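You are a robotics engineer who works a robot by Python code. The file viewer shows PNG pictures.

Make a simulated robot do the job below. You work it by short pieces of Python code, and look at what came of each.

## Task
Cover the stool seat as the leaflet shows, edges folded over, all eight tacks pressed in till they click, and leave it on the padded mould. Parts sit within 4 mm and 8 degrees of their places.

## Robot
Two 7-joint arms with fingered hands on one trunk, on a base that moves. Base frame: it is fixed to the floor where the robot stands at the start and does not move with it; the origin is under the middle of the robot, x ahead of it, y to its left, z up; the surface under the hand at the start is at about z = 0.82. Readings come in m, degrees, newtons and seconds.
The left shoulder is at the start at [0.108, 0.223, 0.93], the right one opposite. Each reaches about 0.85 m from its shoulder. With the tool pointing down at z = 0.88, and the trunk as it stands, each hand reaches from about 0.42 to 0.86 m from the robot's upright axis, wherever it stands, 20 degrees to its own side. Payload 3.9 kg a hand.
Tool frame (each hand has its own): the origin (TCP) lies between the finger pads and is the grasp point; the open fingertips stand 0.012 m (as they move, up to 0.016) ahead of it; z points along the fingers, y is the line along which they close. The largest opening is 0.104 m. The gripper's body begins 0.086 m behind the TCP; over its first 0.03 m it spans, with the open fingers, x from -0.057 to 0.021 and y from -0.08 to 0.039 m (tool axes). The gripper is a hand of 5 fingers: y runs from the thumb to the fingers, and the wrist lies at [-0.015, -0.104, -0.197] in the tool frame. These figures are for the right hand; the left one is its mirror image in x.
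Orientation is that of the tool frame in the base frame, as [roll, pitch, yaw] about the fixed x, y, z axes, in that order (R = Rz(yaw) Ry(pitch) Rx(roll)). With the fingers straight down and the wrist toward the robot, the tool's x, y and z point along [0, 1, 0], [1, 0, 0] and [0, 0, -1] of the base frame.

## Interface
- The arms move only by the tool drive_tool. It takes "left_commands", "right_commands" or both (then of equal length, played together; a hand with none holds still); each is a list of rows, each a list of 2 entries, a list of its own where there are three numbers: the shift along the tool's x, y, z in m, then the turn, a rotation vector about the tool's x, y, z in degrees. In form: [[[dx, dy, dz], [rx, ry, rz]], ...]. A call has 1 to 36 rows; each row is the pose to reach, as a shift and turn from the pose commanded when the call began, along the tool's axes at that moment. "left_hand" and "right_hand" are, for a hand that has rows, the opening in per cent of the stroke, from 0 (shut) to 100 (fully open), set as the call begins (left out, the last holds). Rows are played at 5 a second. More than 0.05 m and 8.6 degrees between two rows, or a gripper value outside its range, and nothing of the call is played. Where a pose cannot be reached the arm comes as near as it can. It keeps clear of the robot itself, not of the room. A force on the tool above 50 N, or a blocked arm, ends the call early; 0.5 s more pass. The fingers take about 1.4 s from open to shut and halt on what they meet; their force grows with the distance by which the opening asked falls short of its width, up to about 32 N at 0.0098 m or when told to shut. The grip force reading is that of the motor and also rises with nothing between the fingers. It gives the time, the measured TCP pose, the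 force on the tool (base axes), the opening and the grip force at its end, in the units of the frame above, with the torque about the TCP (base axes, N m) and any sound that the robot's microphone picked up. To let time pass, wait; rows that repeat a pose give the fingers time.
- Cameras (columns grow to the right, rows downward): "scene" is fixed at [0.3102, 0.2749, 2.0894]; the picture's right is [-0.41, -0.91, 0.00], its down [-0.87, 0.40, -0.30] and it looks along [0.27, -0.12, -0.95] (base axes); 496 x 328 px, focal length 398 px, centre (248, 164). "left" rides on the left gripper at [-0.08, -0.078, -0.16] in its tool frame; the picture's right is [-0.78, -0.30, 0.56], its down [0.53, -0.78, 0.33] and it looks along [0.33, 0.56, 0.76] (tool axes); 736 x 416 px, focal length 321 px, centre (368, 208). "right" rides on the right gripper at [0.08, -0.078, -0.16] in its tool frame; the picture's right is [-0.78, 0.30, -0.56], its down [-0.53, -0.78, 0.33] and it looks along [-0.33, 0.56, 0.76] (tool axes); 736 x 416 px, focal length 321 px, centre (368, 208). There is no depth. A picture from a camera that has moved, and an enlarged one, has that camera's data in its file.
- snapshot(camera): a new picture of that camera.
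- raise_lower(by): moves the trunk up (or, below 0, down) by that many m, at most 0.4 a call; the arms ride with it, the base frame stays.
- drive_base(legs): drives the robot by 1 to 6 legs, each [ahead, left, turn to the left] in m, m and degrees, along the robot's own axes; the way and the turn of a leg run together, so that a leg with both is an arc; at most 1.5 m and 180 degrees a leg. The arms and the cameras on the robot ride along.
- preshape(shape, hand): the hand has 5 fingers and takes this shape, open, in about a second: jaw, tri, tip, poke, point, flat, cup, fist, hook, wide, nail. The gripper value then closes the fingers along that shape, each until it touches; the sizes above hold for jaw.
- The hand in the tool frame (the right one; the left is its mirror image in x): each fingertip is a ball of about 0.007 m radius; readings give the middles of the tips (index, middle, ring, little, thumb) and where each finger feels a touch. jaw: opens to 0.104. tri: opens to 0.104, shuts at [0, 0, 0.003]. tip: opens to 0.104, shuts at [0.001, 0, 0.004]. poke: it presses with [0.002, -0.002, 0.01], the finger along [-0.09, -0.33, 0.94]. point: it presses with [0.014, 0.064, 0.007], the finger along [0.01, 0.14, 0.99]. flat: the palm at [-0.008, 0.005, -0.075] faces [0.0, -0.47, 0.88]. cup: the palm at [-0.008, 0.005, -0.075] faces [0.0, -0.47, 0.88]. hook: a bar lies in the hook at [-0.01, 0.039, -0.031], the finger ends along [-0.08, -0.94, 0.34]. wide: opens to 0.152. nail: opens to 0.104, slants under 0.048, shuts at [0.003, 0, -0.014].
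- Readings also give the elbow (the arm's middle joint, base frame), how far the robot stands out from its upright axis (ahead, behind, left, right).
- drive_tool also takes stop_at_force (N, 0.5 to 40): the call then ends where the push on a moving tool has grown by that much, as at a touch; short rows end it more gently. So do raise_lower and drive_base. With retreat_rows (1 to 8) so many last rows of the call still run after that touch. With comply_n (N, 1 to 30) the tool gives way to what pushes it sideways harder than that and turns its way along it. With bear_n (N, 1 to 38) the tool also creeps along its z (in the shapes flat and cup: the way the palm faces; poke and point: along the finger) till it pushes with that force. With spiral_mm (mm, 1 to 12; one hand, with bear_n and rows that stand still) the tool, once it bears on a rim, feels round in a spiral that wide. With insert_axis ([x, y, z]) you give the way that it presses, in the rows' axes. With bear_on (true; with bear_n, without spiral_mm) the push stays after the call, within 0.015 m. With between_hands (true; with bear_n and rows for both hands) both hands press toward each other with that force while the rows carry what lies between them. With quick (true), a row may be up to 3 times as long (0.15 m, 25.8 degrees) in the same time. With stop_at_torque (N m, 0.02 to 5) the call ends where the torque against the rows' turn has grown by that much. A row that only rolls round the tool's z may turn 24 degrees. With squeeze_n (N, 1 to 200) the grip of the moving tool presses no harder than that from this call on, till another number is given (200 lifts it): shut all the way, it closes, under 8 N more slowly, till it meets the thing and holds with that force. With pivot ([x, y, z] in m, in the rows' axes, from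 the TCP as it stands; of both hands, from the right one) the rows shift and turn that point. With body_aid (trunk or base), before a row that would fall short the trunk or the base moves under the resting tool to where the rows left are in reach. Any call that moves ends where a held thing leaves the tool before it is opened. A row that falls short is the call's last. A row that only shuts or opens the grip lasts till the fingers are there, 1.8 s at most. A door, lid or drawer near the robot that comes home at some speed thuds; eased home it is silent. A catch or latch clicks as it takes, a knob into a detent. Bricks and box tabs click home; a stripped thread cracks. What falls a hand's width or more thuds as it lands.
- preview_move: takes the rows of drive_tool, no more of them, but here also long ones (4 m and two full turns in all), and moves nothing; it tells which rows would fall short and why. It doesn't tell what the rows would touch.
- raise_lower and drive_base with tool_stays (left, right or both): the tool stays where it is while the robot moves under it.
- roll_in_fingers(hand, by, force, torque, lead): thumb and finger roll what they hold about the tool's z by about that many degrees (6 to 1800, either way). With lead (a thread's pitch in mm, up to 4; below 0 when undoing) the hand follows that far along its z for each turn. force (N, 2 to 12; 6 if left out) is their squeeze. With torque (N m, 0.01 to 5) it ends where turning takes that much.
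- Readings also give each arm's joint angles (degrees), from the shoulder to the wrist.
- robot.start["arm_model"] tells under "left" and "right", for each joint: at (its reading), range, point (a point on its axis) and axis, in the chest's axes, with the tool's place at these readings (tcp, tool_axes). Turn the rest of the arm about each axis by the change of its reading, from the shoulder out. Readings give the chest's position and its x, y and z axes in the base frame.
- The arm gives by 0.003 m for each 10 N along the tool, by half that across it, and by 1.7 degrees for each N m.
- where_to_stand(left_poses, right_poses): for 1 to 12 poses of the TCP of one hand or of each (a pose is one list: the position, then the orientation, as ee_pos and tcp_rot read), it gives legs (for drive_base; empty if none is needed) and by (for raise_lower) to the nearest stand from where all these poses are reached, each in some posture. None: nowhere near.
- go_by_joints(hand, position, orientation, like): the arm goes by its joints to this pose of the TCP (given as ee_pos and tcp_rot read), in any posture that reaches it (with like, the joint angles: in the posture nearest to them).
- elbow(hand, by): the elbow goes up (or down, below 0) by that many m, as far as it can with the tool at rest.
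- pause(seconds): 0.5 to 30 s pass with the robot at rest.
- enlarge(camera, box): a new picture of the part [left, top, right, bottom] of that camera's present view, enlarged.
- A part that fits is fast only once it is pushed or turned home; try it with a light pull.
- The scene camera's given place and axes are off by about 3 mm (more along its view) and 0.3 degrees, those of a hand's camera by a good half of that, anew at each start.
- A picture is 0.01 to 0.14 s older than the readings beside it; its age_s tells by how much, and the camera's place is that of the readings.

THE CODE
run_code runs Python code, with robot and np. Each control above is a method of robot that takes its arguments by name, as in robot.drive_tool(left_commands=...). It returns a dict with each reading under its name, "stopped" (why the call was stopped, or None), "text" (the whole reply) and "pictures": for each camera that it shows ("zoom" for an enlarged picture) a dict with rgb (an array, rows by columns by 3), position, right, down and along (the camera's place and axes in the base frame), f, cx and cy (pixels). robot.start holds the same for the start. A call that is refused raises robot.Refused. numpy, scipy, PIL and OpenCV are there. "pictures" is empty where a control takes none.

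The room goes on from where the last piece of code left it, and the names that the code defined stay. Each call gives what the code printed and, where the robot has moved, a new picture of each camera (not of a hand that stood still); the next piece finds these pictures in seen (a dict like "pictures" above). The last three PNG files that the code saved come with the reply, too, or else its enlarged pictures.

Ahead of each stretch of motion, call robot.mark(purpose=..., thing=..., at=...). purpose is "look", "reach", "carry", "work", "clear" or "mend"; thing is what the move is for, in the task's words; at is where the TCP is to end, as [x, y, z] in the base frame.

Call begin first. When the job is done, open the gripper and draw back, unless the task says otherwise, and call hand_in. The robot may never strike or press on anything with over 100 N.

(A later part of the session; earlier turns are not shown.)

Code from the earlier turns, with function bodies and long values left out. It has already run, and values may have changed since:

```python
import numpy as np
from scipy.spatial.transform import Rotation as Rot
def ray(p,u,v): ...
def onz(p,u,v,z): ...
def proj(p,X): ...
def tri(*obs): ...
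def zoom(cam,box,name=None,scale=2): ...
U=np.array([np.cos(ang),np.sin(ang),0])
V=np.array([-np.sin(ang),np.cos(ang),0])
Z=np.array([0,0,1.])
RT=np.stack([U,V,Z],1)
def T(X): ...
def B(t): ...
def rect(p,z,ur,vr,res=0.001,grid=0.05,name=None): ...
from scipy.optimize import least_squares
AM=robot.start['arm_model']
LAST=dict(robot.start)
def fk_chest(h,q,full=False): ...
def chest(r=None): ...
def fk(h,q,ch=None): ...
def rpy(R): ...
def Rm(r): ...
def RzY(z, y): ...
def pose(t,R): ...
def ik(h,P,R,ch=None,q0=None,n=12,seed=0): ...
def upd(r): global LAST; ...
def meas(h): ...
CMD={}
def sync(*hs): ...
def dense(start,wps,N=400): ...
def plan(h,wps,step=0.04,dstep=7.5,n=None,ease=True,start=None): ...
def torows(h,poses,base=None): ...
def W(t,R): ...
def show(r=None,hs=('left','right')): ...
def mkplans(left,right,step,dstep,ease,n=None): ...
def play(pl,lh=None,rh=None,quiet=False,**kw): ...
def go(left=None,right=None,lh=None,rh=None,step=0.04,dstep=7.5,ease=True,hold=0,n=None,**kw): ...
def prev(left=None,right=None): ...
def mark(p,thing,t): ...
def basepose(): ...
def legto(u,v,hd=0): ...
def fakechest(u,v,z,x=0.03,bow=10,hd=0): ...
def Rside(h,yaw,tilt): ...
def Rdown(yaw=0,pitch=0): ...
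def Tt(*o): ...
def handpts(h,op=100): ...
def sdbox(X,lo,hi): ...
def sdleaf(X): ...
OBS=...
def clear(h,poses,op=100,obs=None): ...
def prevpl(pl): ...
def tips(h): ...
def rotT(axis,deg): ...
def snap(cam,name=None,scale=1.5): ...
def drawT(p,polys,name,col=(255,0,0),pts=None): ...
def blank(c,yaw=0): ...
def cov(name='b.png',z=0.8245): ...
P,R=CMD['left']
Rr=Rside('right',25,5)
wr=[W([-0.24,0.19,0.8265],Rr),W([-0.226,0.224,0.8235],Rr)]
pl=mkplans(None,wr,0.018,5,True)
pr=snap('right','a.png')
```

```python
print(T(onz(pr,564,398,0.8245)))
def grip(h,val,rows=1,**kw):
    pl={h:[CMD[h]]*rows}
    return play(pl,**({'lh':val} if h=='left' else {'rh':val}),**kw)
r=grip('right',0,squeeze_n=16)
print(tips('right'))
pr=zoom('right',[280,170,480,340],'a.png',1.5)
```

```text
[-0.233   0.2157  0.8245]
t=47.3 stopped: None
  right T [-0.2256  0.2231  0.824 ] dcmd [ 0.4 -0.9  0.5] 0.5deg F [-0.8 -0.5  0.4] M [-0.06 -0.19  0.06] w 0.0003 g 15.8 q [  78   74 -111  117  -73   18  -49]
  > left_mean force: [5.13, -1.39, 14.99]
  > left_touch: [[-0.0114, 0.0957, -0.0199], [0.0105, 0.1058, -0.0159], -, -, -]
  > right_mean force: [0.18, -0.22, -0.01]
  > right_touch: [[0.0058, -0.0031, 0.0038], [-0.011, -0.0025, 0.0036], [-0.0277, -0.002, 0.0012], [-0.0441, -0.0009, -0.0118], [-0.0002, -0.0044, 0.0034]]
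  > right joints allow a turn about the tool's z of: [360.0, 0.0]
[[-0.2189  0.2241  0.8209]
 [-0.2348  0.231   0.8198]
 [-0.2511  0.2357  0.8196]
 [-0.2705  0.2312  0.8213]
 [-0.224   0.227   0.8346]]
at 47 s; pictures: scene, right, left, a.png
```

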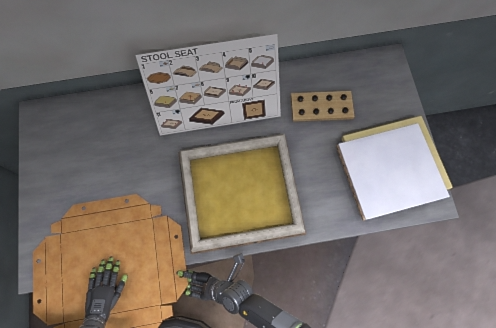

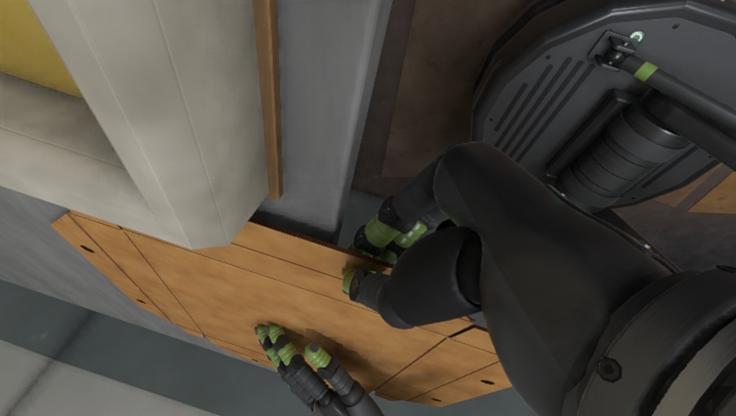

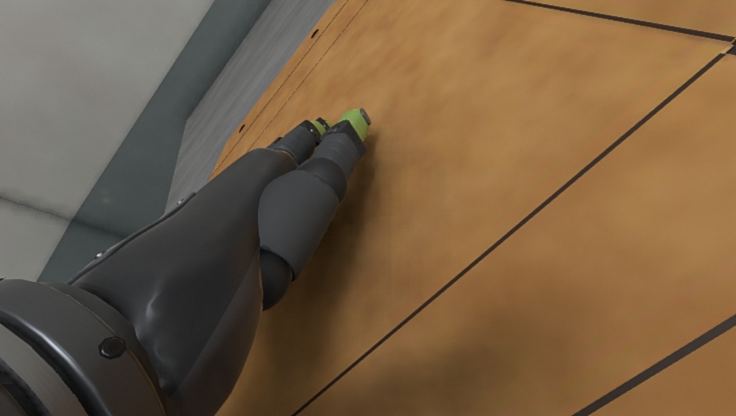

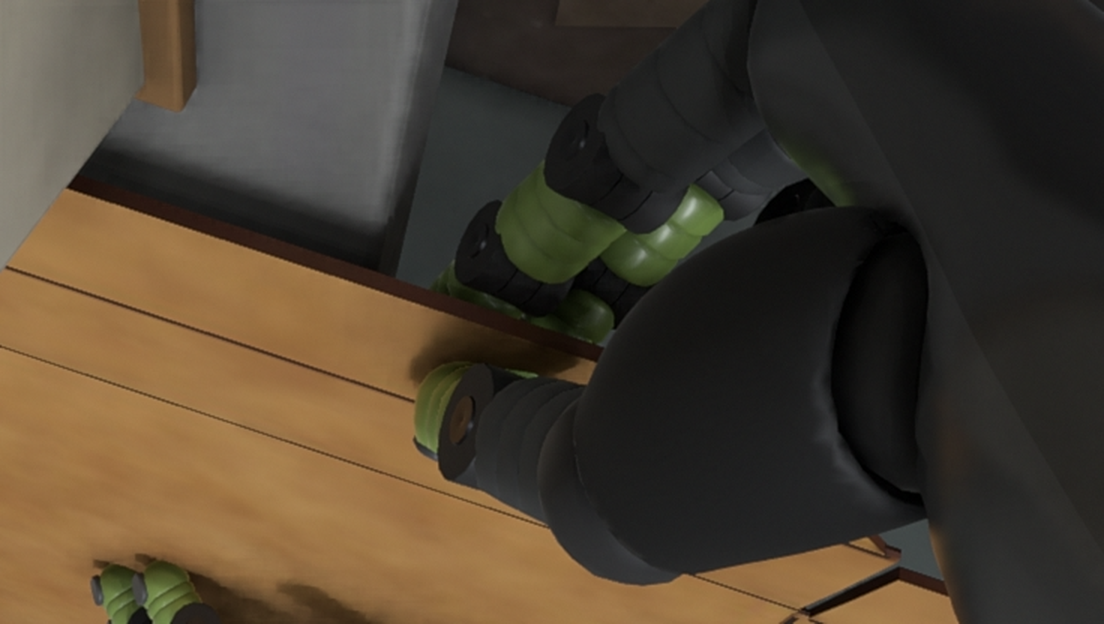

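```python
P,R=CMD['left']
mark('reach','cover',[-0.228,0.652,0.8235])
r=go(left=[(P+0.03*Z,R),(P+0.085*Z+0.04*V,rotT([0,0,1],-12)@R)],step=0.035,ease=False)
r=upd(robot.preshape(shape='jaw',hand='left'));sync('left')
Rl=Rside('left',25,5)
wl=[W([-0.255,0.64,0.915],Rside('left',35,50)),W([-0.262,0.725,0.87],Rside('left',28,20)),W([-0.258,0.72,0.83],Rl)]
pl=mkplans(wl,None,0.04,7.5,True)
OBS2=dict(OBS);OBS2['cover']=lambda X:sdbox(X,[-0.39,0.205,0.82],[0.05,0.672,0.826])
clear('left',pl['left'],50,OBS2);prevpl(pl)
cov();
```

```text
t=48.4 stopped: None
  left T [-0.2537  0.484   0.8646] dcmd [-0.5 -1.9  0.4] 0.5deg F [-0.5  0.7 -0.6] M [-0.01 -0.01  0.  ] w 0.0961 g 0.0 q [ 75  42 -92 137  26 -82  75]
  > right_touch: [[0.0071, -0.0018, 0.0037], [-0.01, -0.0017, 0.0022], [-0.0263, -0.0032, -0.0004], [-0.0418, -0.0022, -0.0118], [0.0, -0.0052, 0.0034]]
  > left joints allow a turn about the tool's z of: [250.0, -80.0]
left 28 {'table': (0.0419, 0, [0.011, 0.033, 0.004]), 'mould': (0.2783, 0, [-0.01, 0.048, -0.035]), 'leaflet': (0.5037, 0, [-0.01, 0.048, -0.035]), 'cover': (0.0303, 0, [-0.0, -0.033, 0.003])}
left hand would fall short: row 19, 20, 21, 22 (row 19: joint 6, 7 at its end (1 is at the shoulder); short by 0.007 m and 5.0 degrees; another posture of the arm reaches the last pose; with body_aid the robot looks for a place from which the rows are in reach)
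at 50 s; pictures: scene, left, b.png
```

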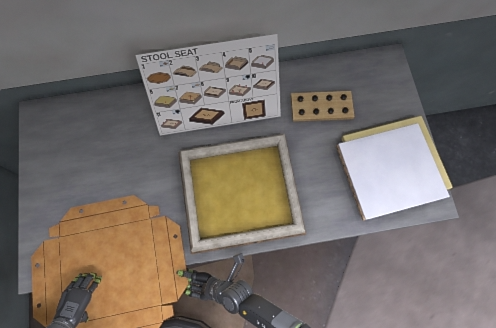

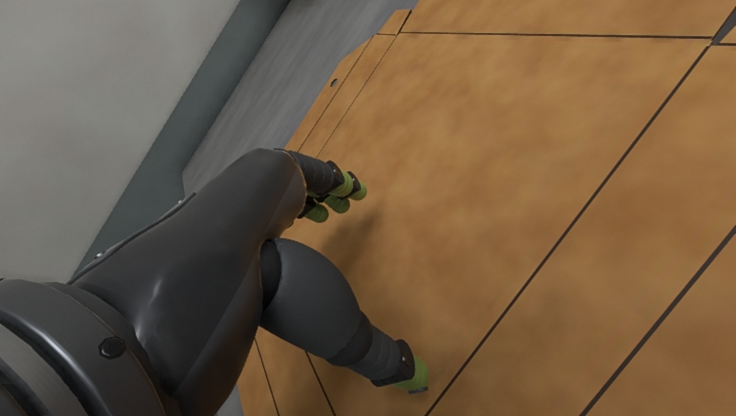

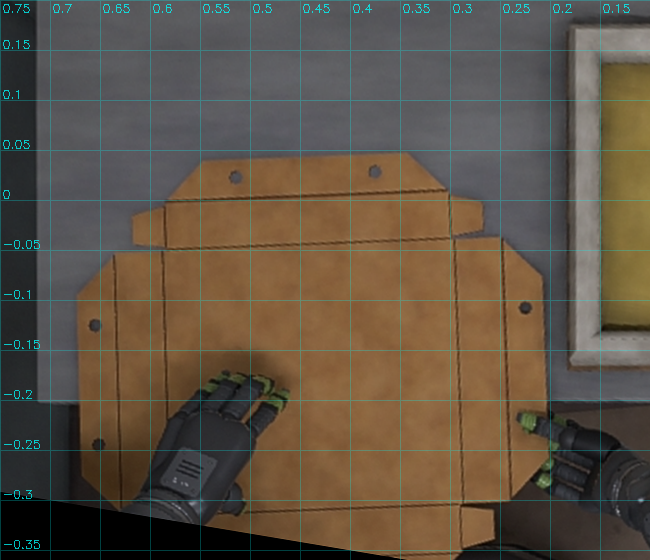

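```python
def uniq(o,tol=25):
    out=[]
    for e,c,q in o:
        if e<1.5 and all(np.abs(q-x).max()>tol for x in out): out.append(q)
    return [q.round().astype(int).tolist() for q in out]
def track(h,poses,q0=None,ch=None,w=0.05):
    c,Rc=ch or chest();q=np.array(q0 if q0 is not None else LAST[h+'_joint angles'],float)
    rg=np.array(AM[h]['range']);mid=rg.mean(1);half=(rg[:,1]-rg[:,0])/2;out=[]
    for P,R in poses:
        Pc=Rc.T@(P-c);Rcw=Rc.T@R;qp=np.clip(q,rg[:,0]+.1,rg[:,1]-.1)
        def f(x):
            p,r=fk_chest(h,x);return np.r_[(p-Pc)*1000,np.degrees(Rot.from_matrix(r@Rcw.T).as_rotvec())*3,(x-qp)*w*0.3,((x-mid)/half)**3*0.4]
        s=least_squares(f,qp,bounds=(rg[:,0],rg[:,1]),max_nfev=40);q=s.x;out.append((np.linalg.norm(s.fun[:6]),q))
    return out
for e,q in track('left',pl['left'])[::2]: print(round(e,1),q.round())
print(uniq(ik('left',B([-0.228,0.652,0.8235]),Rl,n=14)))
print(uniq(ik('left',B([-0.258,0.72,0.83]),Rl,n=14)))
print(uniq(ik('left',B([-0.06,0.64,0.88]),Rl,n=14)))
```

```text
0.0 [ 75.  42. -90. 136.  29. -83.  77.]
0.0 [ 75.  40. -87. 136.  33. -91.  89.]
0.0 [ 76.  39. -84. 136.  38. -97. 102.]
0.0 [  77.   40.  -82.  135.   45. -101.  115.]
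0.0 [  79.   41.  -81.  134.   51. -103.  128.]
0.0 [  80.   44.  -80.  133.   58. -103.  140.]
0.0 [  82.   47.  -80.  132.   65. -102.  151.]
0.0 [  83.   51.  -79.  131.   71. -100.  161.]
0.0 [ 83.  56. -79. 130.  77. -97. 170.]
2.8 [  51.   51.  -39.  128.   73. -115.  172.]
14.0 [  38.   51.  -22.  126.   74. -115.  172.]
0.0 [ 12.  64.  -3. 125.  80. -93. 158.]
0.0 [-10.  56.  18. 117.  85. -83. 134.]
0.0 [-12.  48.  18. 108.  92. -78. 117.]
[[23, 77, -48, 110, -66, 35, -64], [-2, 42, 6, 110, -97, 75, -57], [78, 79, -110, 110, -47, 25, -77], [9, 72, -29, 110, 107, -42, 120], [-3, 44, 4, 110, 85, -73, 123], [103, -4, 140, 110, -75, -89, 6]]
[[13, 88, -44, 106, -41, 36, -89], [-21, 73, 2, 106, -63, 49, -74], [-20, 82, -6, 106, 128, -41, 99], [-44, 100, 4, 106, -18, 30, -108], [-49, 125, -13, 106, -136, -37, 23], [103, 8, 136, 107, -84, -90, 2]]
[[60, 56, -64, 80, -66, 54, -60], [81, 58, -96, 80, -46, 44, -69], [38, 36, -14, 80, -99, 81, -57], [61, 56, -66, 80, 115, -53, 119], [36, 30, -6, 80, 73, -87, 122], [100, -11, 126, 80, -68, -91, 42], [84, -17, 101, 80, -46, -107, 52]]
at 50 s; pictures: none, as the robot has not moved
```

```python
def jline(h,q1,n=20,q0=None):
    q0=np.array(q0 if q0 is not None else LAST[h+'_joint angles'],float)
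    return [fk(h,q0+(np.array(q1)-q0)*t)[:2] for t in np.linspace(0,1,n)]
o=ik('left',B([-0.262,0.73,0.86]),Rl,q0=[0,60,-10,110,100,-55,115],n=1);q1=o[0][2];print(q1.round())
jl=jline('left',q1,11)
for P,R in jl: print(T(P),(R.T@RT)[2].round(2),(R.T@RT)[1].round(2))
clear('left',jl,60,OBS2)
for wl in ([W([-0.25,0.60,0.92],Rdown(-20,35)),W([-0.25,0.72,0.90],Rside('left',60,25)),W([-0.258,0.725,0.83],Rl)],
           [W([-0.22,0.62,0.93],Rside('left',60,50)),W([-0.22,0.74,0.90],Rside('left',50,15)),W([-0.258,0.725,0.83],Rl)]):
    pl=mkplans(wl,None,0.04,7.5,True);clear('left',pl['left'],50,OBS2);prevpl(pl)
```

```text
[-19.  59.  18. 109. 104. -68. 114.]
[-0.2596  0.4825  0.8655] [ 0.15  0.04 -0.99] [ 0.91 -0.38  0.12]
[-0.267   0.4796  0.852 ] [-0.03 -0.11 -0.99] [ 0.97 -0.22 -0.  ]
[-0.2726  0.4818  0.8419] [-0.17 -0.28 -0.95] [ 0.98 -0.07 -0.16]
[-0.2757  0.49    0.8348] [-0.27 -0.45 -0.85] [ 0.94  0.07 -0.34]
[-0.2764  0.5048  0.8301] [-0.31 -0.61 -0.73] [ 0.84  0.18 -0.51]
[-0.2749  0.5268  0.8276] [-0.28 -0.76 -0.59] [ 0.7   0.26 -0.66]
[-0.2721  0.556   0.8271] [-0.2  -0.87 -0.45] [ 0.54  0.29 -0.79]
[-0.2687  0.5921  0.8291] [-0.07 -0.94 -0.33] [ 0.36  0.28 -0.89]
[-0.2657  0.6342  0.8346] [ 0.09 -0.97 -0.23] [ 0.2   0.24 -0.95]
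[-0.2634  0.6808  0.8445] [ 0.26 -0.96 -0.15] [ 0.07  0.17 -0.98]
[-0.2621  0.73    0.86  ] [ 0.42 -0.9  -0.09] [-0.04  0.08 -1.  ]
left 11 {'table': (0.0083, 4, [-0.01, 0.051, -0.035]), 'mould': (0.2705, 0, [-0.01, 0.051, -0.035]), 'leaflet': (0.5031, 1, [-0.01, 0.051, -0.035]), 'cover': (-0.0152, 6, [0.046, 0.028, -0.08])}
left 34 {'table': (0.0432, 33, [-0.006, 0.033, 0.004]), 'mould': (0.2967, 0, [-0.01, 0.048, -0.035]), 'leaflet': (0.5162, 0, [-0.01, 0.048, -0.035]), 'cover': (0.0332, 30, [0.028, 0.033, 0.0])}
left hand would fall short: row 2, 3, 4, 5, 6, 7, 8, 9, 10, 11, 12, 13, 14, 15, 16, 17, 18, 19, 20, 21, 22, 23, 24 (row 2: joint 4 at its end (1 is at the shoulder); short by 0.02 m and 4.0 degrees; another posture of the arm reaches the last pose; with body_aid the robot looks for a place from which the rows are in reach)
left 34 {'table': (0.0339, 30, [-0.006, 0.033, 0.004]), 'mould': (0.2781, 0, [-0.01, 0.048, -0.035]), 'leaflet': (0.502, 1, [-0.01, 0.048, -0.035]), 'cover': (0.0305, 0, [-0.0, -0.033, 0.003])}
left hand would fall short: row 17, 18, 19, 20, 21, 22, 23, 24, 25, 26, 27 (row 17: joint 6, 7 at its end (1 is at the shoulder); short by 0.005 m and 6.0 degrees; another posture of the arm reaches the last pose; with body_aid the robot looks for a place from which the rows are in reach)
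at 52 s; pictures: scene
```

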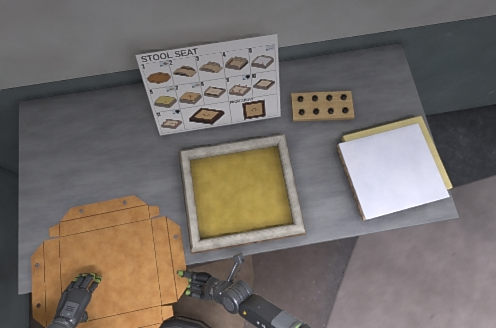

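```python
wl=[(B([-0.245,0.53,0.90]),jl[2][1]),(B([-0.24,0.61,0.915]),jl[5][1]),(B([-0.25,0.70,0.895]),jl[8][1]),W([-0.26,0.728,0.86],Rl),W([-0.258,0.722,0.83],Rl)]
pl=mkplans(wl,None,0.04,7.5,True);clear('left',pl['left'],60,OBS2);prevpl(pl)
for e,q in track('left',pl['left'])[::3]: print(round(e,1),q.round())
```

```text
left 23 {'table': (0.0389, 16, [-0.008, 0.045, -0.016]), 'mould': (0.2811, 0, [-0.01, 0.051, -0.035]), 'leaflet': (0.5013, 0, [-0.01, 0.051, -0.035]), 'cover': (0.032, 0, [-0.0, -0.038, 0.003])}
every row is in reach
0.0 [ 76.  44. -90. 136.  32. -79.  75.]
0.0 [ 77.  53. -81. 132.  53. -73.  79.]
0.0 [ 76.  61. -76. 126.  71. -67.  82.]
0.0 [ 73.  69. -73. 120.  87. -64.  84.]
0.0 [ 69.  76. -72. 115. 102. -60.  87.]
0.0 [ 63.  84. -73. 110. 116. -55.  89.]
0.0 [ 57.  90. -76. 108. 129. -48.  92.]
0.0 [ 51.  90. -82. 107. 141. -37.  90.]
at 54 s; pictures: scene
```

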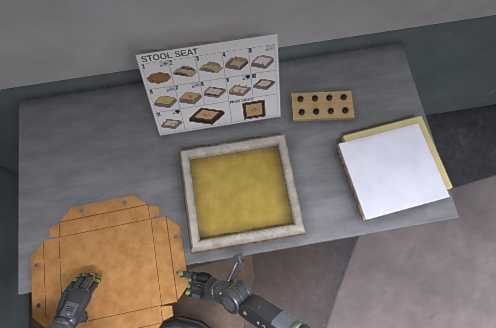

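```python
r=play(pl,lh=35)
Za=cov();plf=snap('left','a.png')
```

```text
t=61.2 stopped: None
  left T [-0.2576  0.7213  0.8277] dcmd [ 0.4 -0.7 -2.3] 0.4deg F [-0.7  0.6 -0.5] M [-0.01 -0.02  0.  ] w 0.037 g 0.1 q [ 48  89 -80 107 142 -35  88]
  > right_touch: [[0.0042, -0.001, 0.0041], [-0.0101, -0.0007, 0.0028], [-0.0264, -0.002, -0.0007], [-0.0445, -0.0021, -0.013], [-0.0019, -0.004, 0.0029]]
  > left joints allow a turn about the tool's z of: [20.0, -110.0]
at 61 s; pictures: scene, left, b.png, a.png
```

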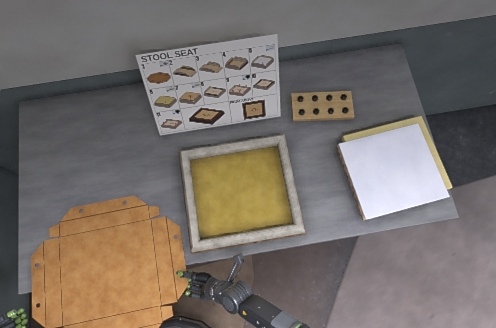

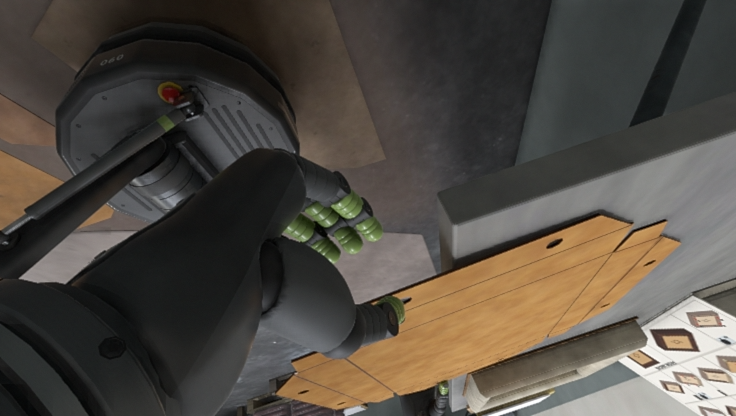

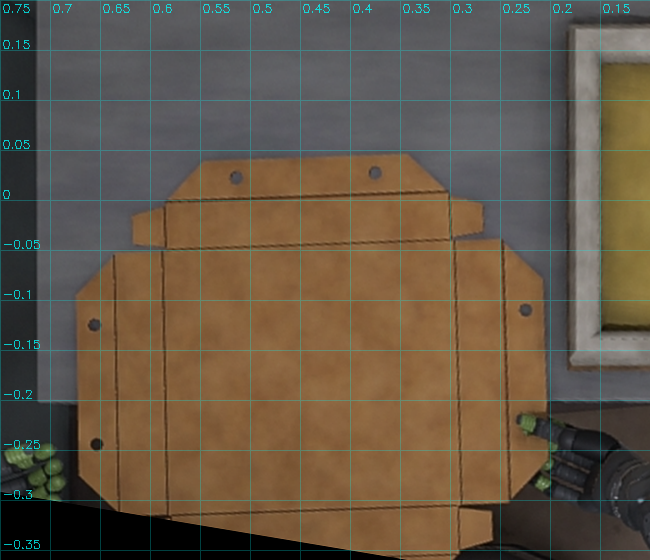

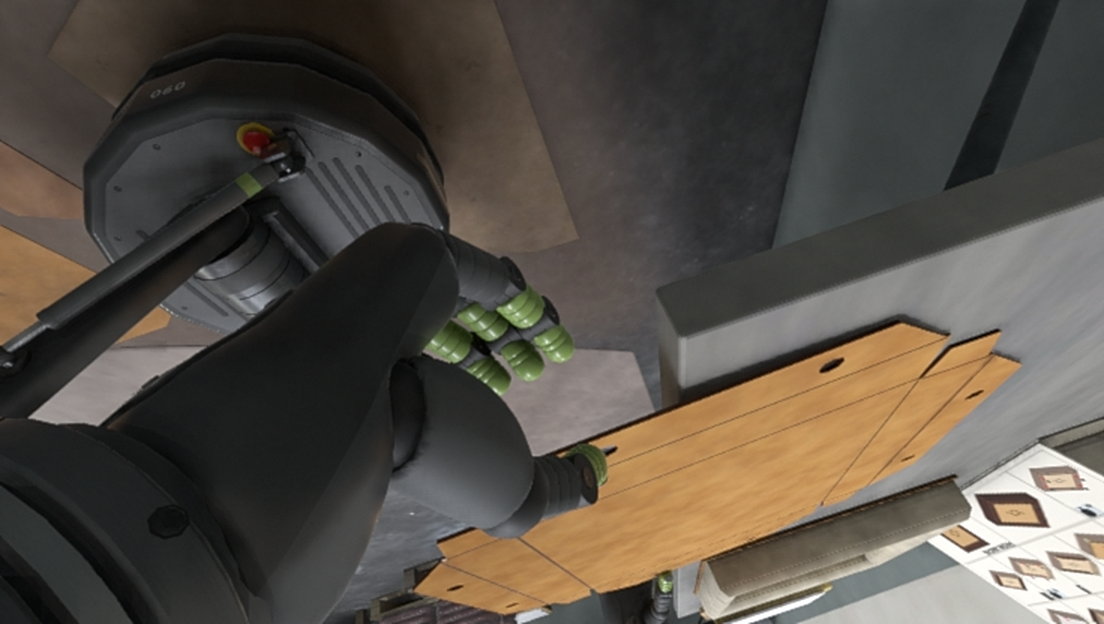

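```python
def rpx(c,r_,z=0.8245,ur=(-0.36,0.2),vr=(0.1,0.75),res=0.001,p=None):
    X=B([ur[1]-r_*res,vr[1]-c*res,z]);q=proj(p or Za,X);return (p or Za,q[0],q[1])
print(Tt((plf,831,365),rpx(95,325)))
print(Tt((plf,607,452),rpx(97,444)))
print(Tt((plf,975,395),rpx(236,177)))
print(Tt((plf,455,588),rpx(236,177)))
```

```text
(array([-0.1255,  0.6555,  0.8227]), [0.0008, 0.0008])
(array([-0.2458,  0.6516,  0.8273]), [0.0016, 0.0016])
(array([0.023 , 0.5145, 0.8219]), [0.0008, 0.0008])
(array([-0.1704,  0.5527,  0.8773]), [0.1881, 0.1881])
at 61 s; pictures: none, as the robot has not moved
```

```python
sync('left')
r=go(left=[W([-0.245,0.69,0.8235],Rl),W([-0.229,0.652,0.8225],Rl)],step=0.018,lh=28)
r=grip('left',0,squeeze_n=16)
print(tips('left'),tips('right'))
Za=cov()
```

```text
t=63.6 stopped: None
  left T [-0.2301  0.6511  0.8234] dcmd [-1.1 -0.9  0.9] 0.4deg F [ 0.8 -0.4  0.1] M [ 0.01 -0.01  0.  ] w 0.0274 g 0.0 q [ 55  80 -85 112 122 -27 111]
  > right_touch: [[0.0074, -0.0014, 0.0041], [-0.0102, -0.0019, 0.0028], [-0.0283, -0.0014, 0.0011], [-0.0428, -0.0029, -0.0119], [-0.0005, -0.0043, 0.0038]]
  > left joints allow a turn about the tool's z of: [20.0, -110.0]
t=65.1 stopped: None
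  left T [-0.2301  0.6509  0.8237] dcmd [-1.1 -1.1  1.2] 0.4deg F [ 0.6 -1.2  1. ] M [ 0.03 -0.05 -0.01] w 0.002 g 16.1 q [ 55  80 -85 112 122 -27 111]
  > left_mean force: [-0.19, -0.24, 0.2]
  > left_touch: [[-0.0063, 0.0002, 0.0014], [0.0107, -0.001, 0.0031], [0.0276, -0.0018, -0.0007], [0.0426, -0.0012, -0.0128], [-0.0003, -0.0048, 0.0034]]
  > right_mean force: [-0.13, -0.12, -0.13]
  > right_touch: [[0.008, -0.0009, 0.0041], [-0.0103, -0.0017, 0.0033], [-0.0273, -0.0026, 0.0001], [-0.0426, -0.002, -0.0124], [-0.0001, -0.0033, 0.0029]]
  > left joints allow a turn about the tool's z of: [20.0, -110.0]
[[-0.224   0.6522  0.8182]
 [-0.2384  0.6444  0.818 ]
 [-0.2558  0.6386  0.8196]
 [-0.2734  0.6437  0.8193]
 [-0.228   0.6472  0.8322]] [[-0.2175  0.2235  0.821 ]
 [-0.2343  0.231   0.8195]
 [-0.2509  0.2357  0.82  ]
 [-0.2699  0.231   0.8216]
 [-0.2245  0.2269  0.8328]]
at 65 s; pictures: scene, left, b.png
```

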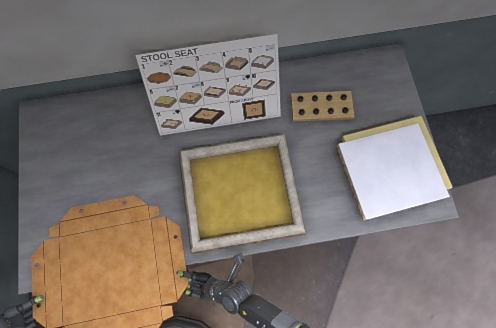

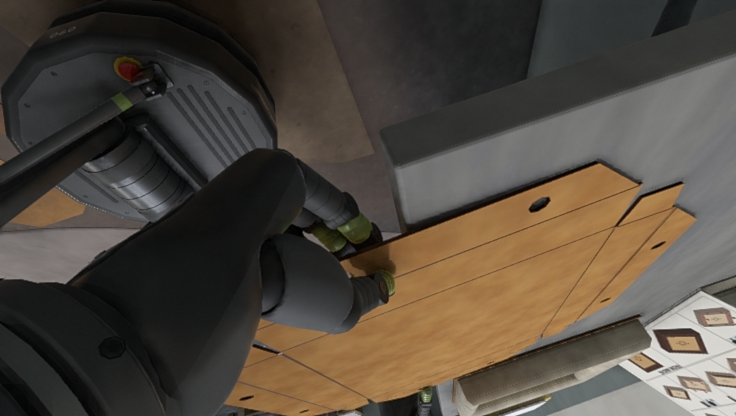

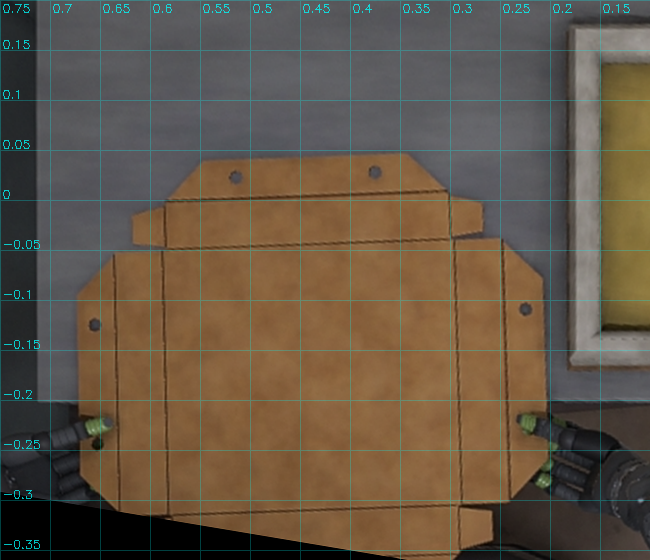

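```python
def rigid(h,d,axis=None,deg=0,about=None,base=None):
    P,R=base or CMD[h];Q=np.eye(3) if axis is None else rotT(axis,deg);c=B(about) if about is not None else P
    return (c+Q@(P-c)+RT@np.array(d,float),Q@R)
mark('carry','cover',[-0.226,0.22,0.94])
c0=[-0.228,0.437,0.824]
r=go(left=[rigid('left',[0,0,0.04],[0,0,1],-0.8,c0),rigid('left',[0,0,0.115],[0,0,1],-2.1,c0)],right=[rigid('right',[0,0,0.04],[0,0,1],-0.8,c0),rigid('right',[0,0,0.115],[0,0,1],-2.1,c0)],step=0.015,hold=2)
Za=zoom('scene',[0,150,210,328],'a.png')
```

```text
t=67.9 stopped: None
  left T [-0.2192  0.6534  0.9371] dcmd [ 1.9  1.5 -0.4] 0.3deg F [ 0.8 -0.7 -0.7] M [-0.    0.05  0.02] w 0.0 g 15.4 q [ 64  86 -75 118 120 -42 124]
  right T [-0.2327  0.2254  0.9404] dcmd [1.1 1.4 1.9] 0.1deg F [-0.2  0.1  0. ] M [-0.04 -0.   -0.04] w 0.0003 g 15.9 q [  90   83 -102  129  -79   33  -29]
  > left_mean force: [-0.25, -1.02, -0.22]
  > left_touch: [[-0.0077, 0.0008, 0.0026], [0.0095, -0.0018, 0.0036], [0.0264, -0.0053, 0.0], -, [-0.0001, -0.0034, 0.0025]]
  > right_mean force: [0.27, 1.08, -0.15]
  > right_touch: [[0.0021, 0.0004, 0.0046], [-0.0095, -0.0003, 0.0036], [-0.0259, -0.0053, -0.0012], -, [-0.0008, -0.0044, 0.0025]]
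  > left joints allow a turn about the tool's z of: [40.0, -90.0]
  > right joints allow a turn about the tool's z of: [300.0, -30.0]
at 68 s; pictures: scene, right, left, a.png
```

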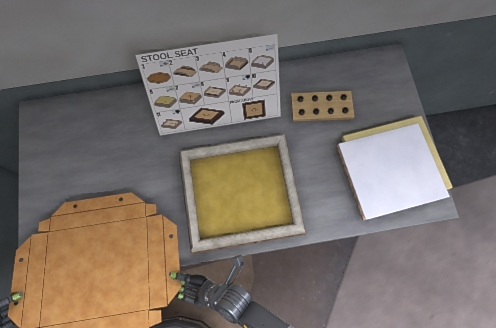

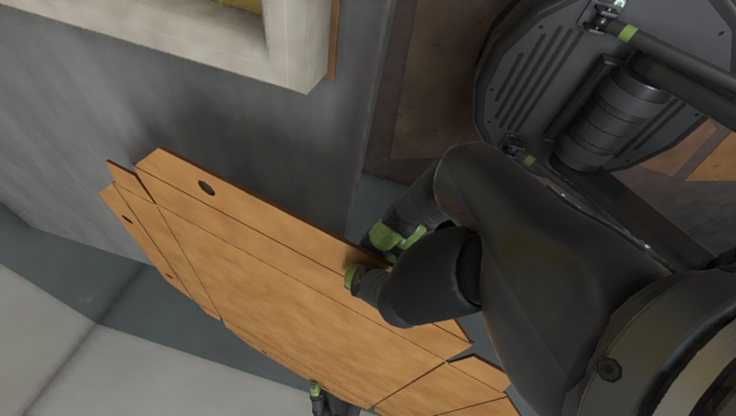

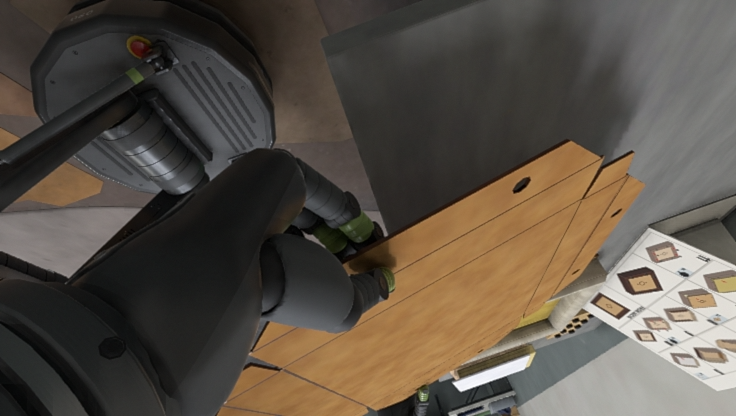

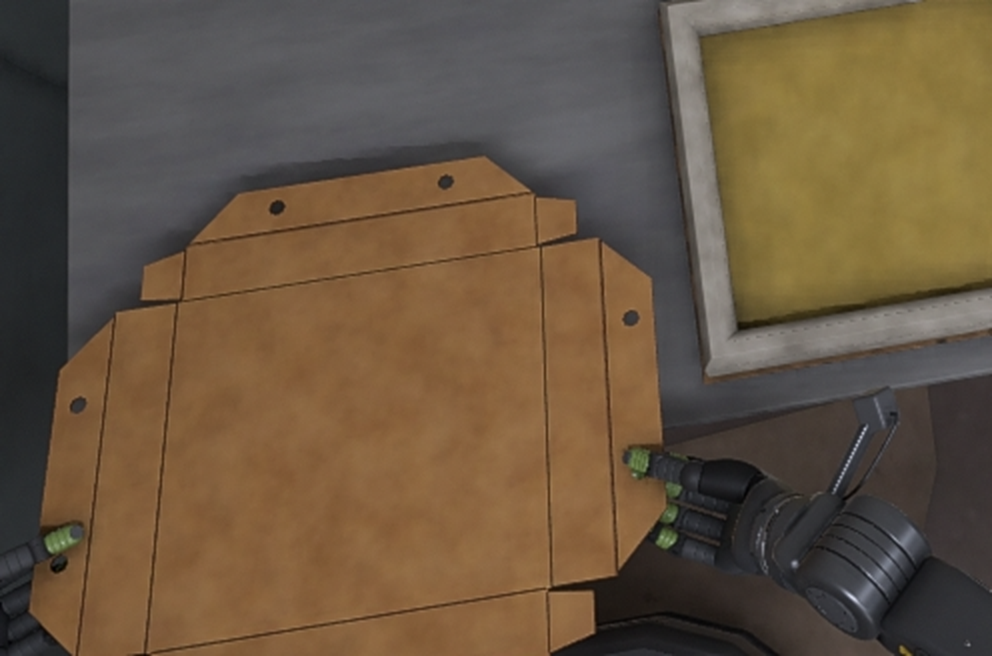

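```python
L,R_=seen['left'],seen['right']
print('right flap far hole',Tt((Za,631,318),(R_,207,187)))
print('left flap far hole',Tt((Za,78,405),(L,522,184)))
print('far flap R hole',Tt((Za,446,182),(R_,127,219),(L,575,272)))
print('far flap L hole',Tt((Za,277,208),(R_,169,276),(L,617,213)))
print('near right corner',Tt((Za,551,587),(R_,446,361)))
print('far right corner',Tt((Za,540,246),(R_,153,204)))
print('far left corner',Tt((Za,178,302),(L,583,199)))
```

```text
right flap far hole (array([-0.1212,  0.2234,  0.9184]), [0.0021, 0.0021])
left flap far hole (array([-0.1154,  0.6545,  0.918 ]), [0.0003, 0.0003])
far flap R hole (array([0.0198, 0.3673, 0.8927]), [0.0023, 0.0022, 0.0005])
far flap L hole (array([0.0216, 0.5077, 0.8928]), [0.002, 0.0027, 0.0013])
near right corner (array([-0.3104,  0.2939,  0.9553]), [0.0016, 0.0016])
far right corner (array([-0.0487,  0.2922,  0.9056]), [0.0017, 0.0017])
far left corner (array([-0.0444,  0.5827,  0.9046]), [0.0, 0.0])
at 68 s; pictures: none, as the robot has not moved
```

```python
c0=(T(CMD['left'][0])+T(CMD['right'][0]))/2
wl=[rigid('left',[0.04,0,0.025],[0,1,0],-9,c0)];wr=[rigid('right',[0.04,0,0.025],[0,1,0],-9,c0)]
prev(wl,wr)
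mark('carry','cover',[-0.05,-0.213,0.96])
r=go(left=wl,right=wr,step=0.012,dstep=2.5)
off={h:((CMD[h][0]-meas(h)[0]),) for h in CMD}
leg=legto(-0.51,-0.02,0);print(leg)
r=upd(robot.drive_base(legs=[leg]));sync();show(r);print(basepose())
Za=zoom('scene',[130,105,345,300],'a.png')
```

```text
every row is in reach
left fingertips at the last pose, as now bent (base frame): [[0.597, 0.846, 0.959], [0.579, 0.844, 0.959], [0.563, 0.845, 0.959], [0.546, 0.855, 0.955], [0.589, 0.847, 0.972]]
right fingertips at the last pose, as now bent (base frame): [[0.471, 0.441, 0.96], [0.461, 0.449, 0.959], [0.446, 0.457, 0.959], [0.428, 0.459, 0.957], [0.467, 0.442, 0.972]]
t=69.6 stopped: None
  left T [-0.1815  0.6512  0.9632] dcmd [-0.4 -0.7 -0.3] 0.3deg F [-0.5 -0.2 -0.3] M [0.   0.02 0.04] w 0.0 g 15.6 q [ 65  83 -73 114 120 -39 120]
  right T [-0.1945  0.2271  0.9641] dcmd [-0.7  3.   1.6] 0.3deg F [-1.   0.  -0.2] M [0.   0.03 0.01] w 0.0003 g 15.9 q [  90   80 -100  126  -82   28  -31]
  > left_touch: [[-0.0065, 0.002, 0.004], [0.01, -0.0016, 0.0029], [0.0264, -0.0041, 0.0003], -, [-0.0006, -0.0031, 0.0031]]
  > right_touch: [[0.0081, -0.0005, 0.0056], [-0.0106, -0.0027, 0.0036], [-0.0259, -0.0035, -0.0001], -, [0.0011, -0.0037, 0.0021]]
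  > left joints allow a turn about the tool's z of: [30.0, -100.0]
  > right joints allow a turn about the tool's z of: [310.0, -10.0]
[0.11970122544740214, -0.4341191667905318, -0.09999999999999964]
t=72.9 stopped: None
  left T [-0.06    0.223   0.9627] dcmd [0. 0. 0.] 0.0deg F [ 0.6  0.3 -0.7] M [-0.01  0.05 -0.01] w 0.0004 g 16.0 q [ 65  83 -72 113 121 -40 119]
  right T [-0.0738 -0.2024  0.9638] dcmd [0. 0. 0.] 0.0deg F [-0.5 -0.7 -0.1] M [-0.01  0.02  0.01] w 0.0003 g 15.4 q [  90   79 -100  125  -82   29  -31]
  > left_touch: [[-0.0077, -0.0003, 0.0033], [0.0105, -0.002, 0.0016], [0.0269, -0.0033, -0.0002], -, [0.0012, -0.004, 0.0031]]
  > right_touch: [[0.0077, -0.0001, 0.0051], [-0.0111, -0.0023, 0.0027], [-0.0258, -0.0043, 0.0003], -, [-0.0006, -0.0038, 0.0025]]
(np.float64(-0.5085669529098392), np.float64(-0.010500622076842936), -0.1999999999999993)
at 73 s; pictures: scene, right, left, a.png
```

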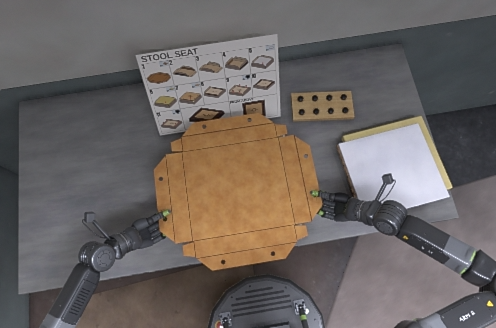

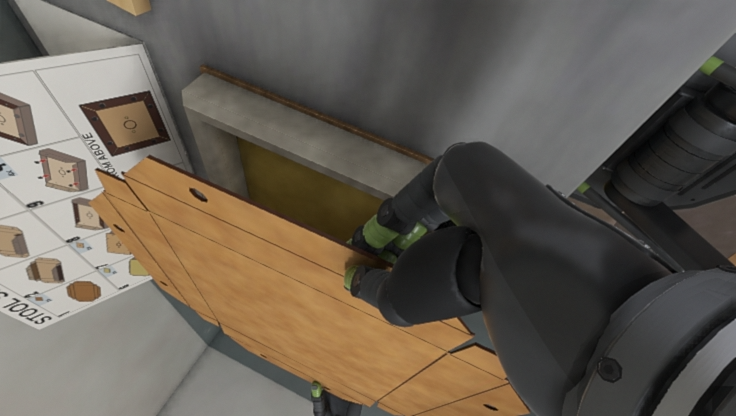

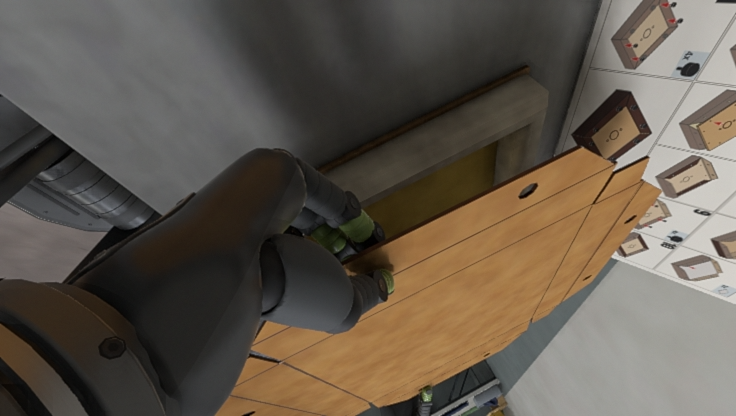

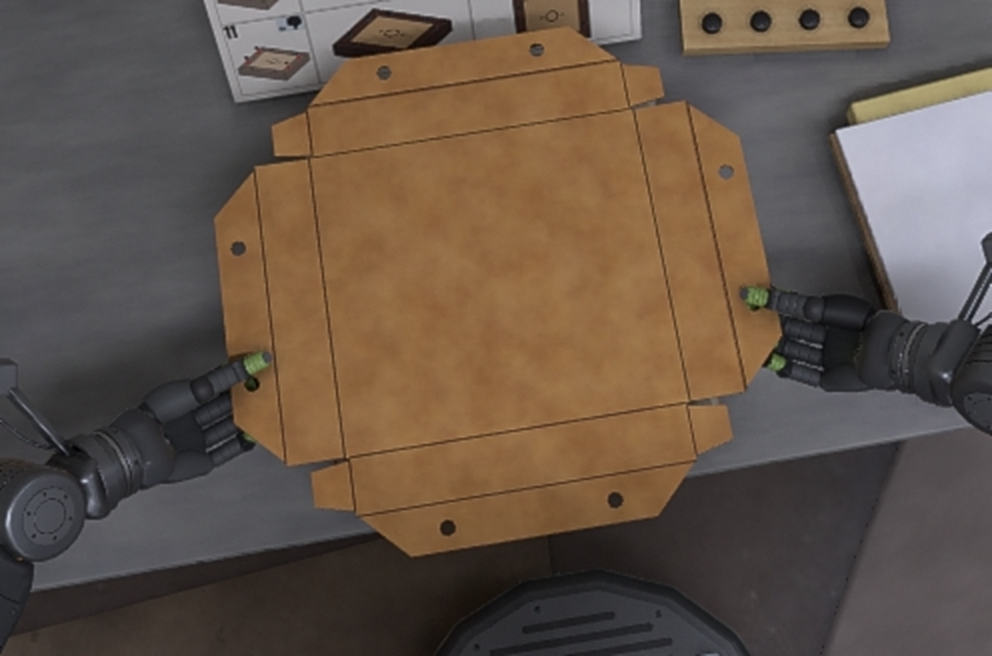

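```python
L,R_=seen['left'],seen['right']
pts={'Rfar':Tt((Za,726,172),(R_,198,195)),'Lfar':Tt((Za,238,248),(L,528,191)),'FR':Tt((Za,537,50),(R_,118,250),(L,587,278)),'FL':Tt((Za,384,73),(R_,164,284),(L,631,220)),'NRh':Tt((Za,615,499),(R_,491,408)),
'cNR':Tt((Za,690,402),(R_,450,352)),'cFR':Tt((Za,635,109),(R_,147,210)),'cFL':Tt((Za,311,157),(L,593,204))}
for k,v in pts.items():print(k,v)
print('cNL',T(onz(Za,345,459,0.97)))
def sdstack(X):
    a=np.radians(5.5);M=np.array([[np.cos(a),np.sin(a),0],[-np.sin(a),np.cos(a),0],[0,0,1]])
    return sdbox((X-[-0.0215,-0.487,0])@M.T,[-0.128,-0.16,0.8],[0.15,0.139,0.884])
OBS['stack']=sdstack
clear('right',[rigid('right',[0.02,-0.01,-0.093])],15);clear('left',[rigid('left',[0.02,-0.01,-0.093])],15)
zz=zoom('scene',[305,165,385,235],'b.png')
```

```text
Rfar (array([ 0.0402, -0.2056,  0.967 ]), [0.0027, 0.0027])
Lfar (array([0.0438, 0.226 , 0.9662]), [0.0009, 0.0009])
FR (array([ 0.1766, -0.0528,  0.9771]), [0.0089, 0.0091, 0.0075])
FL (array([0.1839, 0.08  , 0.9675]), [0.0024, 0.0033, 0.0013])
NRh (array([-0.2209, -0.0593,  0.9586]), [0.0017, 0.0017])
cNR (array([-0.1525, -0.1364,  0.9592]), [0.0018, 0.0018])
cFR (array([ 0.1131, -0.1376,  0.9645]), [0.0027, 0.0027])
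cFL (array([0.1176, 0.1538, 0.9647]), [0.0006, 0.0006])
cNL [-0.1514  0.1565  0.97  ]
right 1 {'table': (-0.007, 0, [-0.046, 0.038, -0.035]), 'mould': (0.0167, 0, [-0.028, 0.015, 0.0]), 'leaflet': (0.2827, 0, [0.006, 0.015, 0.004]), 'stack': (0.021, 0, [-0.015, -0.071, -0.154])}
left 1 {'table': (-0.0079, 0, [0.046, 0.038, -0.035]), 'mould': (0.0164, 0, [0.028, 0.015, 0.0]), 'leaflet': (0.267, 0, [-0.006, 0.015, 0.004]), 'stack': (0.5453, 0, [0.028, 0.015, 0.0])}
at 73 s; pictures: b.png
```

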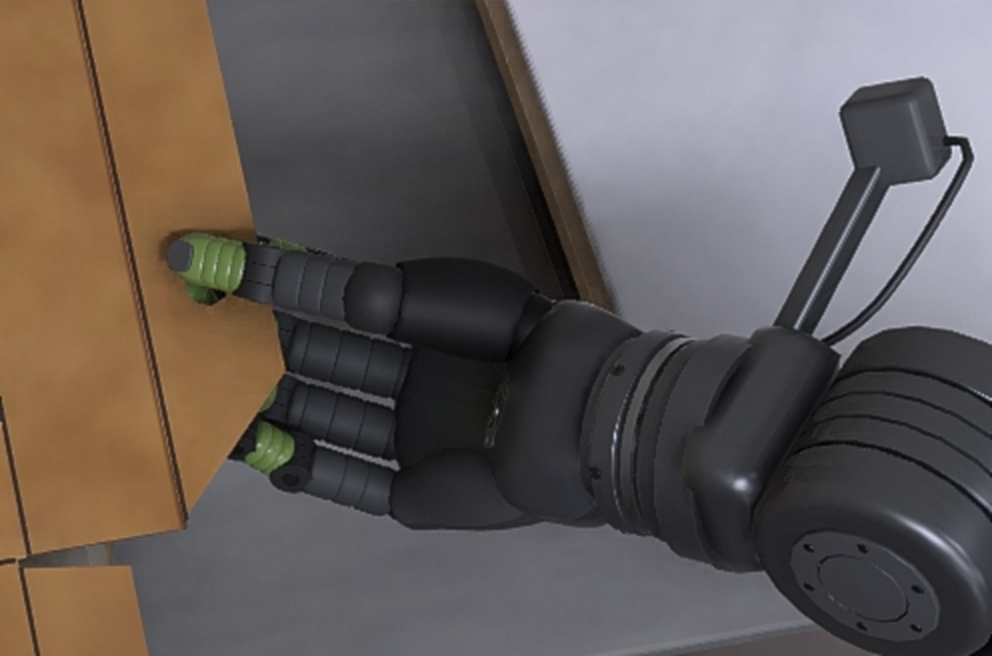

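```python
cs=np.array([T(onz(Za,u,v,z)) for u,v,z in((635,109,0.9646),(311,157,0.9646),(345,459,0.9592),(690,402,0.9592))])
def rectpose(cs):
    # order FR,FL,NL,NR
    c=cs.mean(0);a=(cs[0]+cs[1]-cs[2]-cs[3])/2;b=(cs[1]+cs[2]-cs[0]-cs[3])/2
    return c,np.degrees(np.arctan2(a[1],a[0])),np.degrees(np.arctan2(-b[0],b[1])),np.linalg.norm(a),np.linalg.norm(b)
print(rectpose(cs))
c,y1,y2,_,_=rectpose(cs)
def tgt(h,dz,f=1.0):
    P,R=rigid(h,[-c[0]*f,-c[1]*f,dz],[0,0,1],(0.3-(y1+y2)/2)*f,c)
    return (P,rotT([1,0,0],(-8 if h=='right' else 8)*f)@R)
wl=[tgt('left',-0.035,0.8),tgt('left',-0.08)];wr=[tgt('right',-0.035,0.8),tgt('right',-0.08)]
clear('left',wl,0);clear('right',wr,0)
mark('carry','cover',T(wr[-1][0])-[0,0,0.01])
r=go(left=wl,right=wr,step=0.014,dstep=2.5)
Za=zoom('scene',[130,105,345,300],'a.png')
```

```text
(array([-0.0168,  0.0092,  0.9619]), np.float64(-0.729906248247022), np.float64(-0.33713362068191377), np.float64(0.26733234364708414), np.float64(0.2934315752927649))
left 2 {'table': (0.012, 1, [0.046, 0.034, -0.035]), 'mould': (0.0172, 1, [0.028, 0.007, 0.0]), 'leaflet': (0.2773, 1, [-0.006, 0.007, 0.004]), 'stack': (0.5467, 1, [0.028, 0.007, 0.0])}
right 2 {'table': (0.0124, 1, [-0.046, 0.034, -0.035]), 'mould': (0.0181, 1, [-0.028, 0.007, 0.0]), 'leaflet': (0.2868, 1, [0.006, 0.007, 0.004]), 'stack': (0.0348, 1, [0.001, 0.003, -0.097])}
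t=75.7 stopped: None
  left T [-0.0456  0.2128  0.8839] dcmd [ 0.7 -0.2  1.2] 0.4deg F [-0.2  0.6 -1. ] M [ 0.02  0.01 -0.04] w 0.0003 g 15.8 q [ 61  76 -77 111 102 -35 128]
  right T [-0.053  -0.212   0.8844] dcmd [0.9 0.5 0.6] 0.2deg F [ 0.9 -1.6  0. ] M [-0.    0.01 -0.01] w 0.0003 g 16.2 q [  84   73 -103  117  -94   26  -29]
  > left_touch: [[-0.0066, 0.0016, 0.0029], [0.0114, -0.0025, 0.0016], [0.0255, -0.004, 0.0007], -, [0.0003, -0.0033, 0.0027]]
  > right_touch: [[0.0044, -0.0025, 0.0045], [-0.0094, -0.0042, 0.0029], [-0.0264, -0.0059, -0.0009], -, [-0.0012, -0.0063, 0.0032]]
  > left joints allow a turn about the tool's z of: [20.0, -110.0]
  > right joints allow a turn about the tool's z of: [320.0, -10.0]
at 76 s; pictures: scene, right, left, a.png
```

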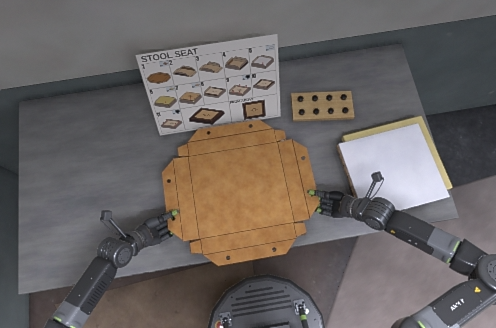

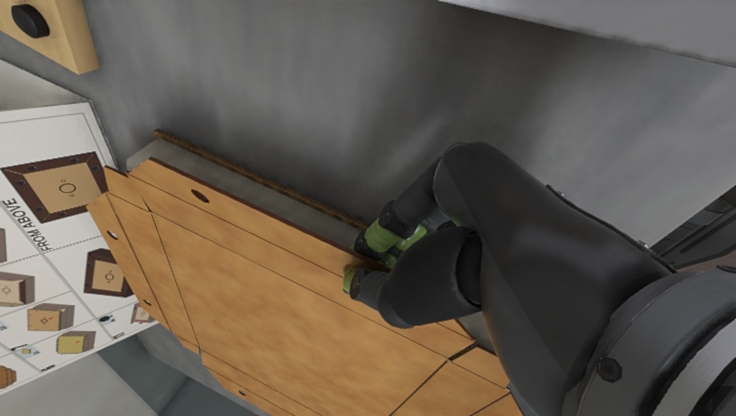

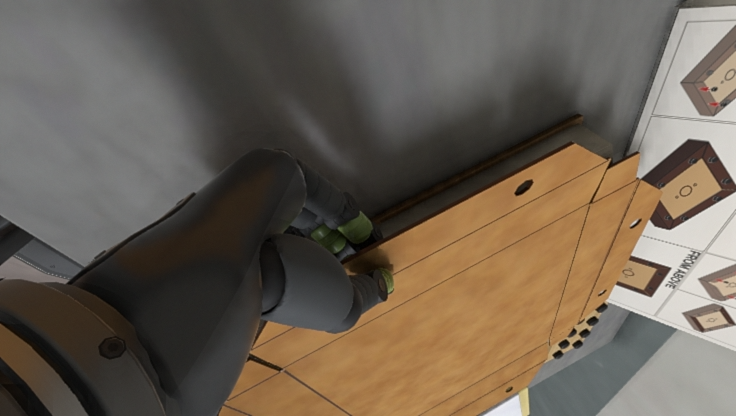

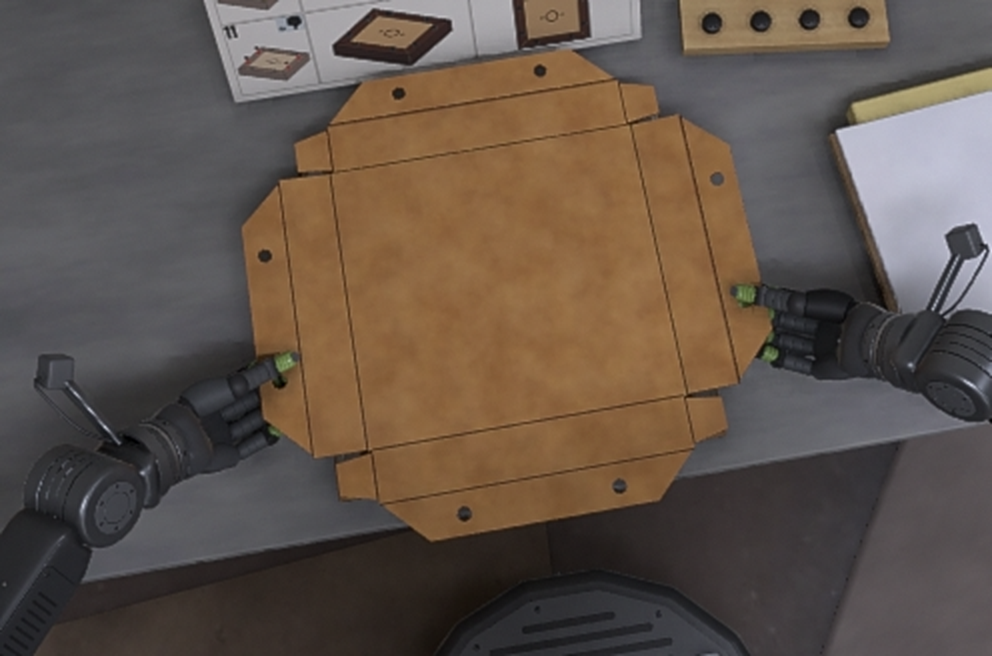

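```python
L,R_=seen['left'],seen['right']
pts={'Rfar':Tt((Za,717,179),(R_,200,196)),'Lfar':Tt((Za,265,256),(L,523,188)),'FR':Tt((Za,540,71),(R_,112,235)),'FL':Tt((Za,399,93),(L,635,223)),
'cNR':Tt((Za,686,395),(R_,449,360)),'cFR':Tt((Za,631,124),(R_,152,212)),'cFL':Tt((Za,331,173),(L,590,204)),'cNL':Tt((Za,367,451),(L,283,369))}
for k,v in pts.items():print(k,v)
cs=np.array([T(onz(Za,u,v,0.874)) for u,v in((631,124),(331,173),(367,451),(686,395))]);print(rectpose(cs))
```

```text
Rfar (array([ 0.0598, -0.2127,  0.8858]), [0.0024, 0.0024])
Lfar (array([0.0567, 0.2164, 0.8848]), [0.0012, 0.0012])
FR (array([ 0.2018, -0.0665,  0.8739]), [0.0023, 0.0023])
FL (array([0.2019, 0.0714, 0.8757]), [0.0011, 0.0011])
cNR (array([-0.1347, -0.1462,  0.8751]), [0.0021, 0.0021])
cFR (array([ 0.1315, -0.1438,  0.8731]), [0.0035, 0.0035])
cFL (array([0.1305, 0.1466, 0.8767]), [0.0012, 0.0012])
cNL (array([-0.1367,  0.1475,  0.8783]), [0.0014, 0.0014])
(array([-0.0001,  0.0009,  0.874 ]), np.float64(0.03239795188093993), np.float64(0.38873386531689325), np.float64(0.2672470788991781), np.float64(0.29306301761528686))
at 76 s; pictures: none, as the robot has not moved
```

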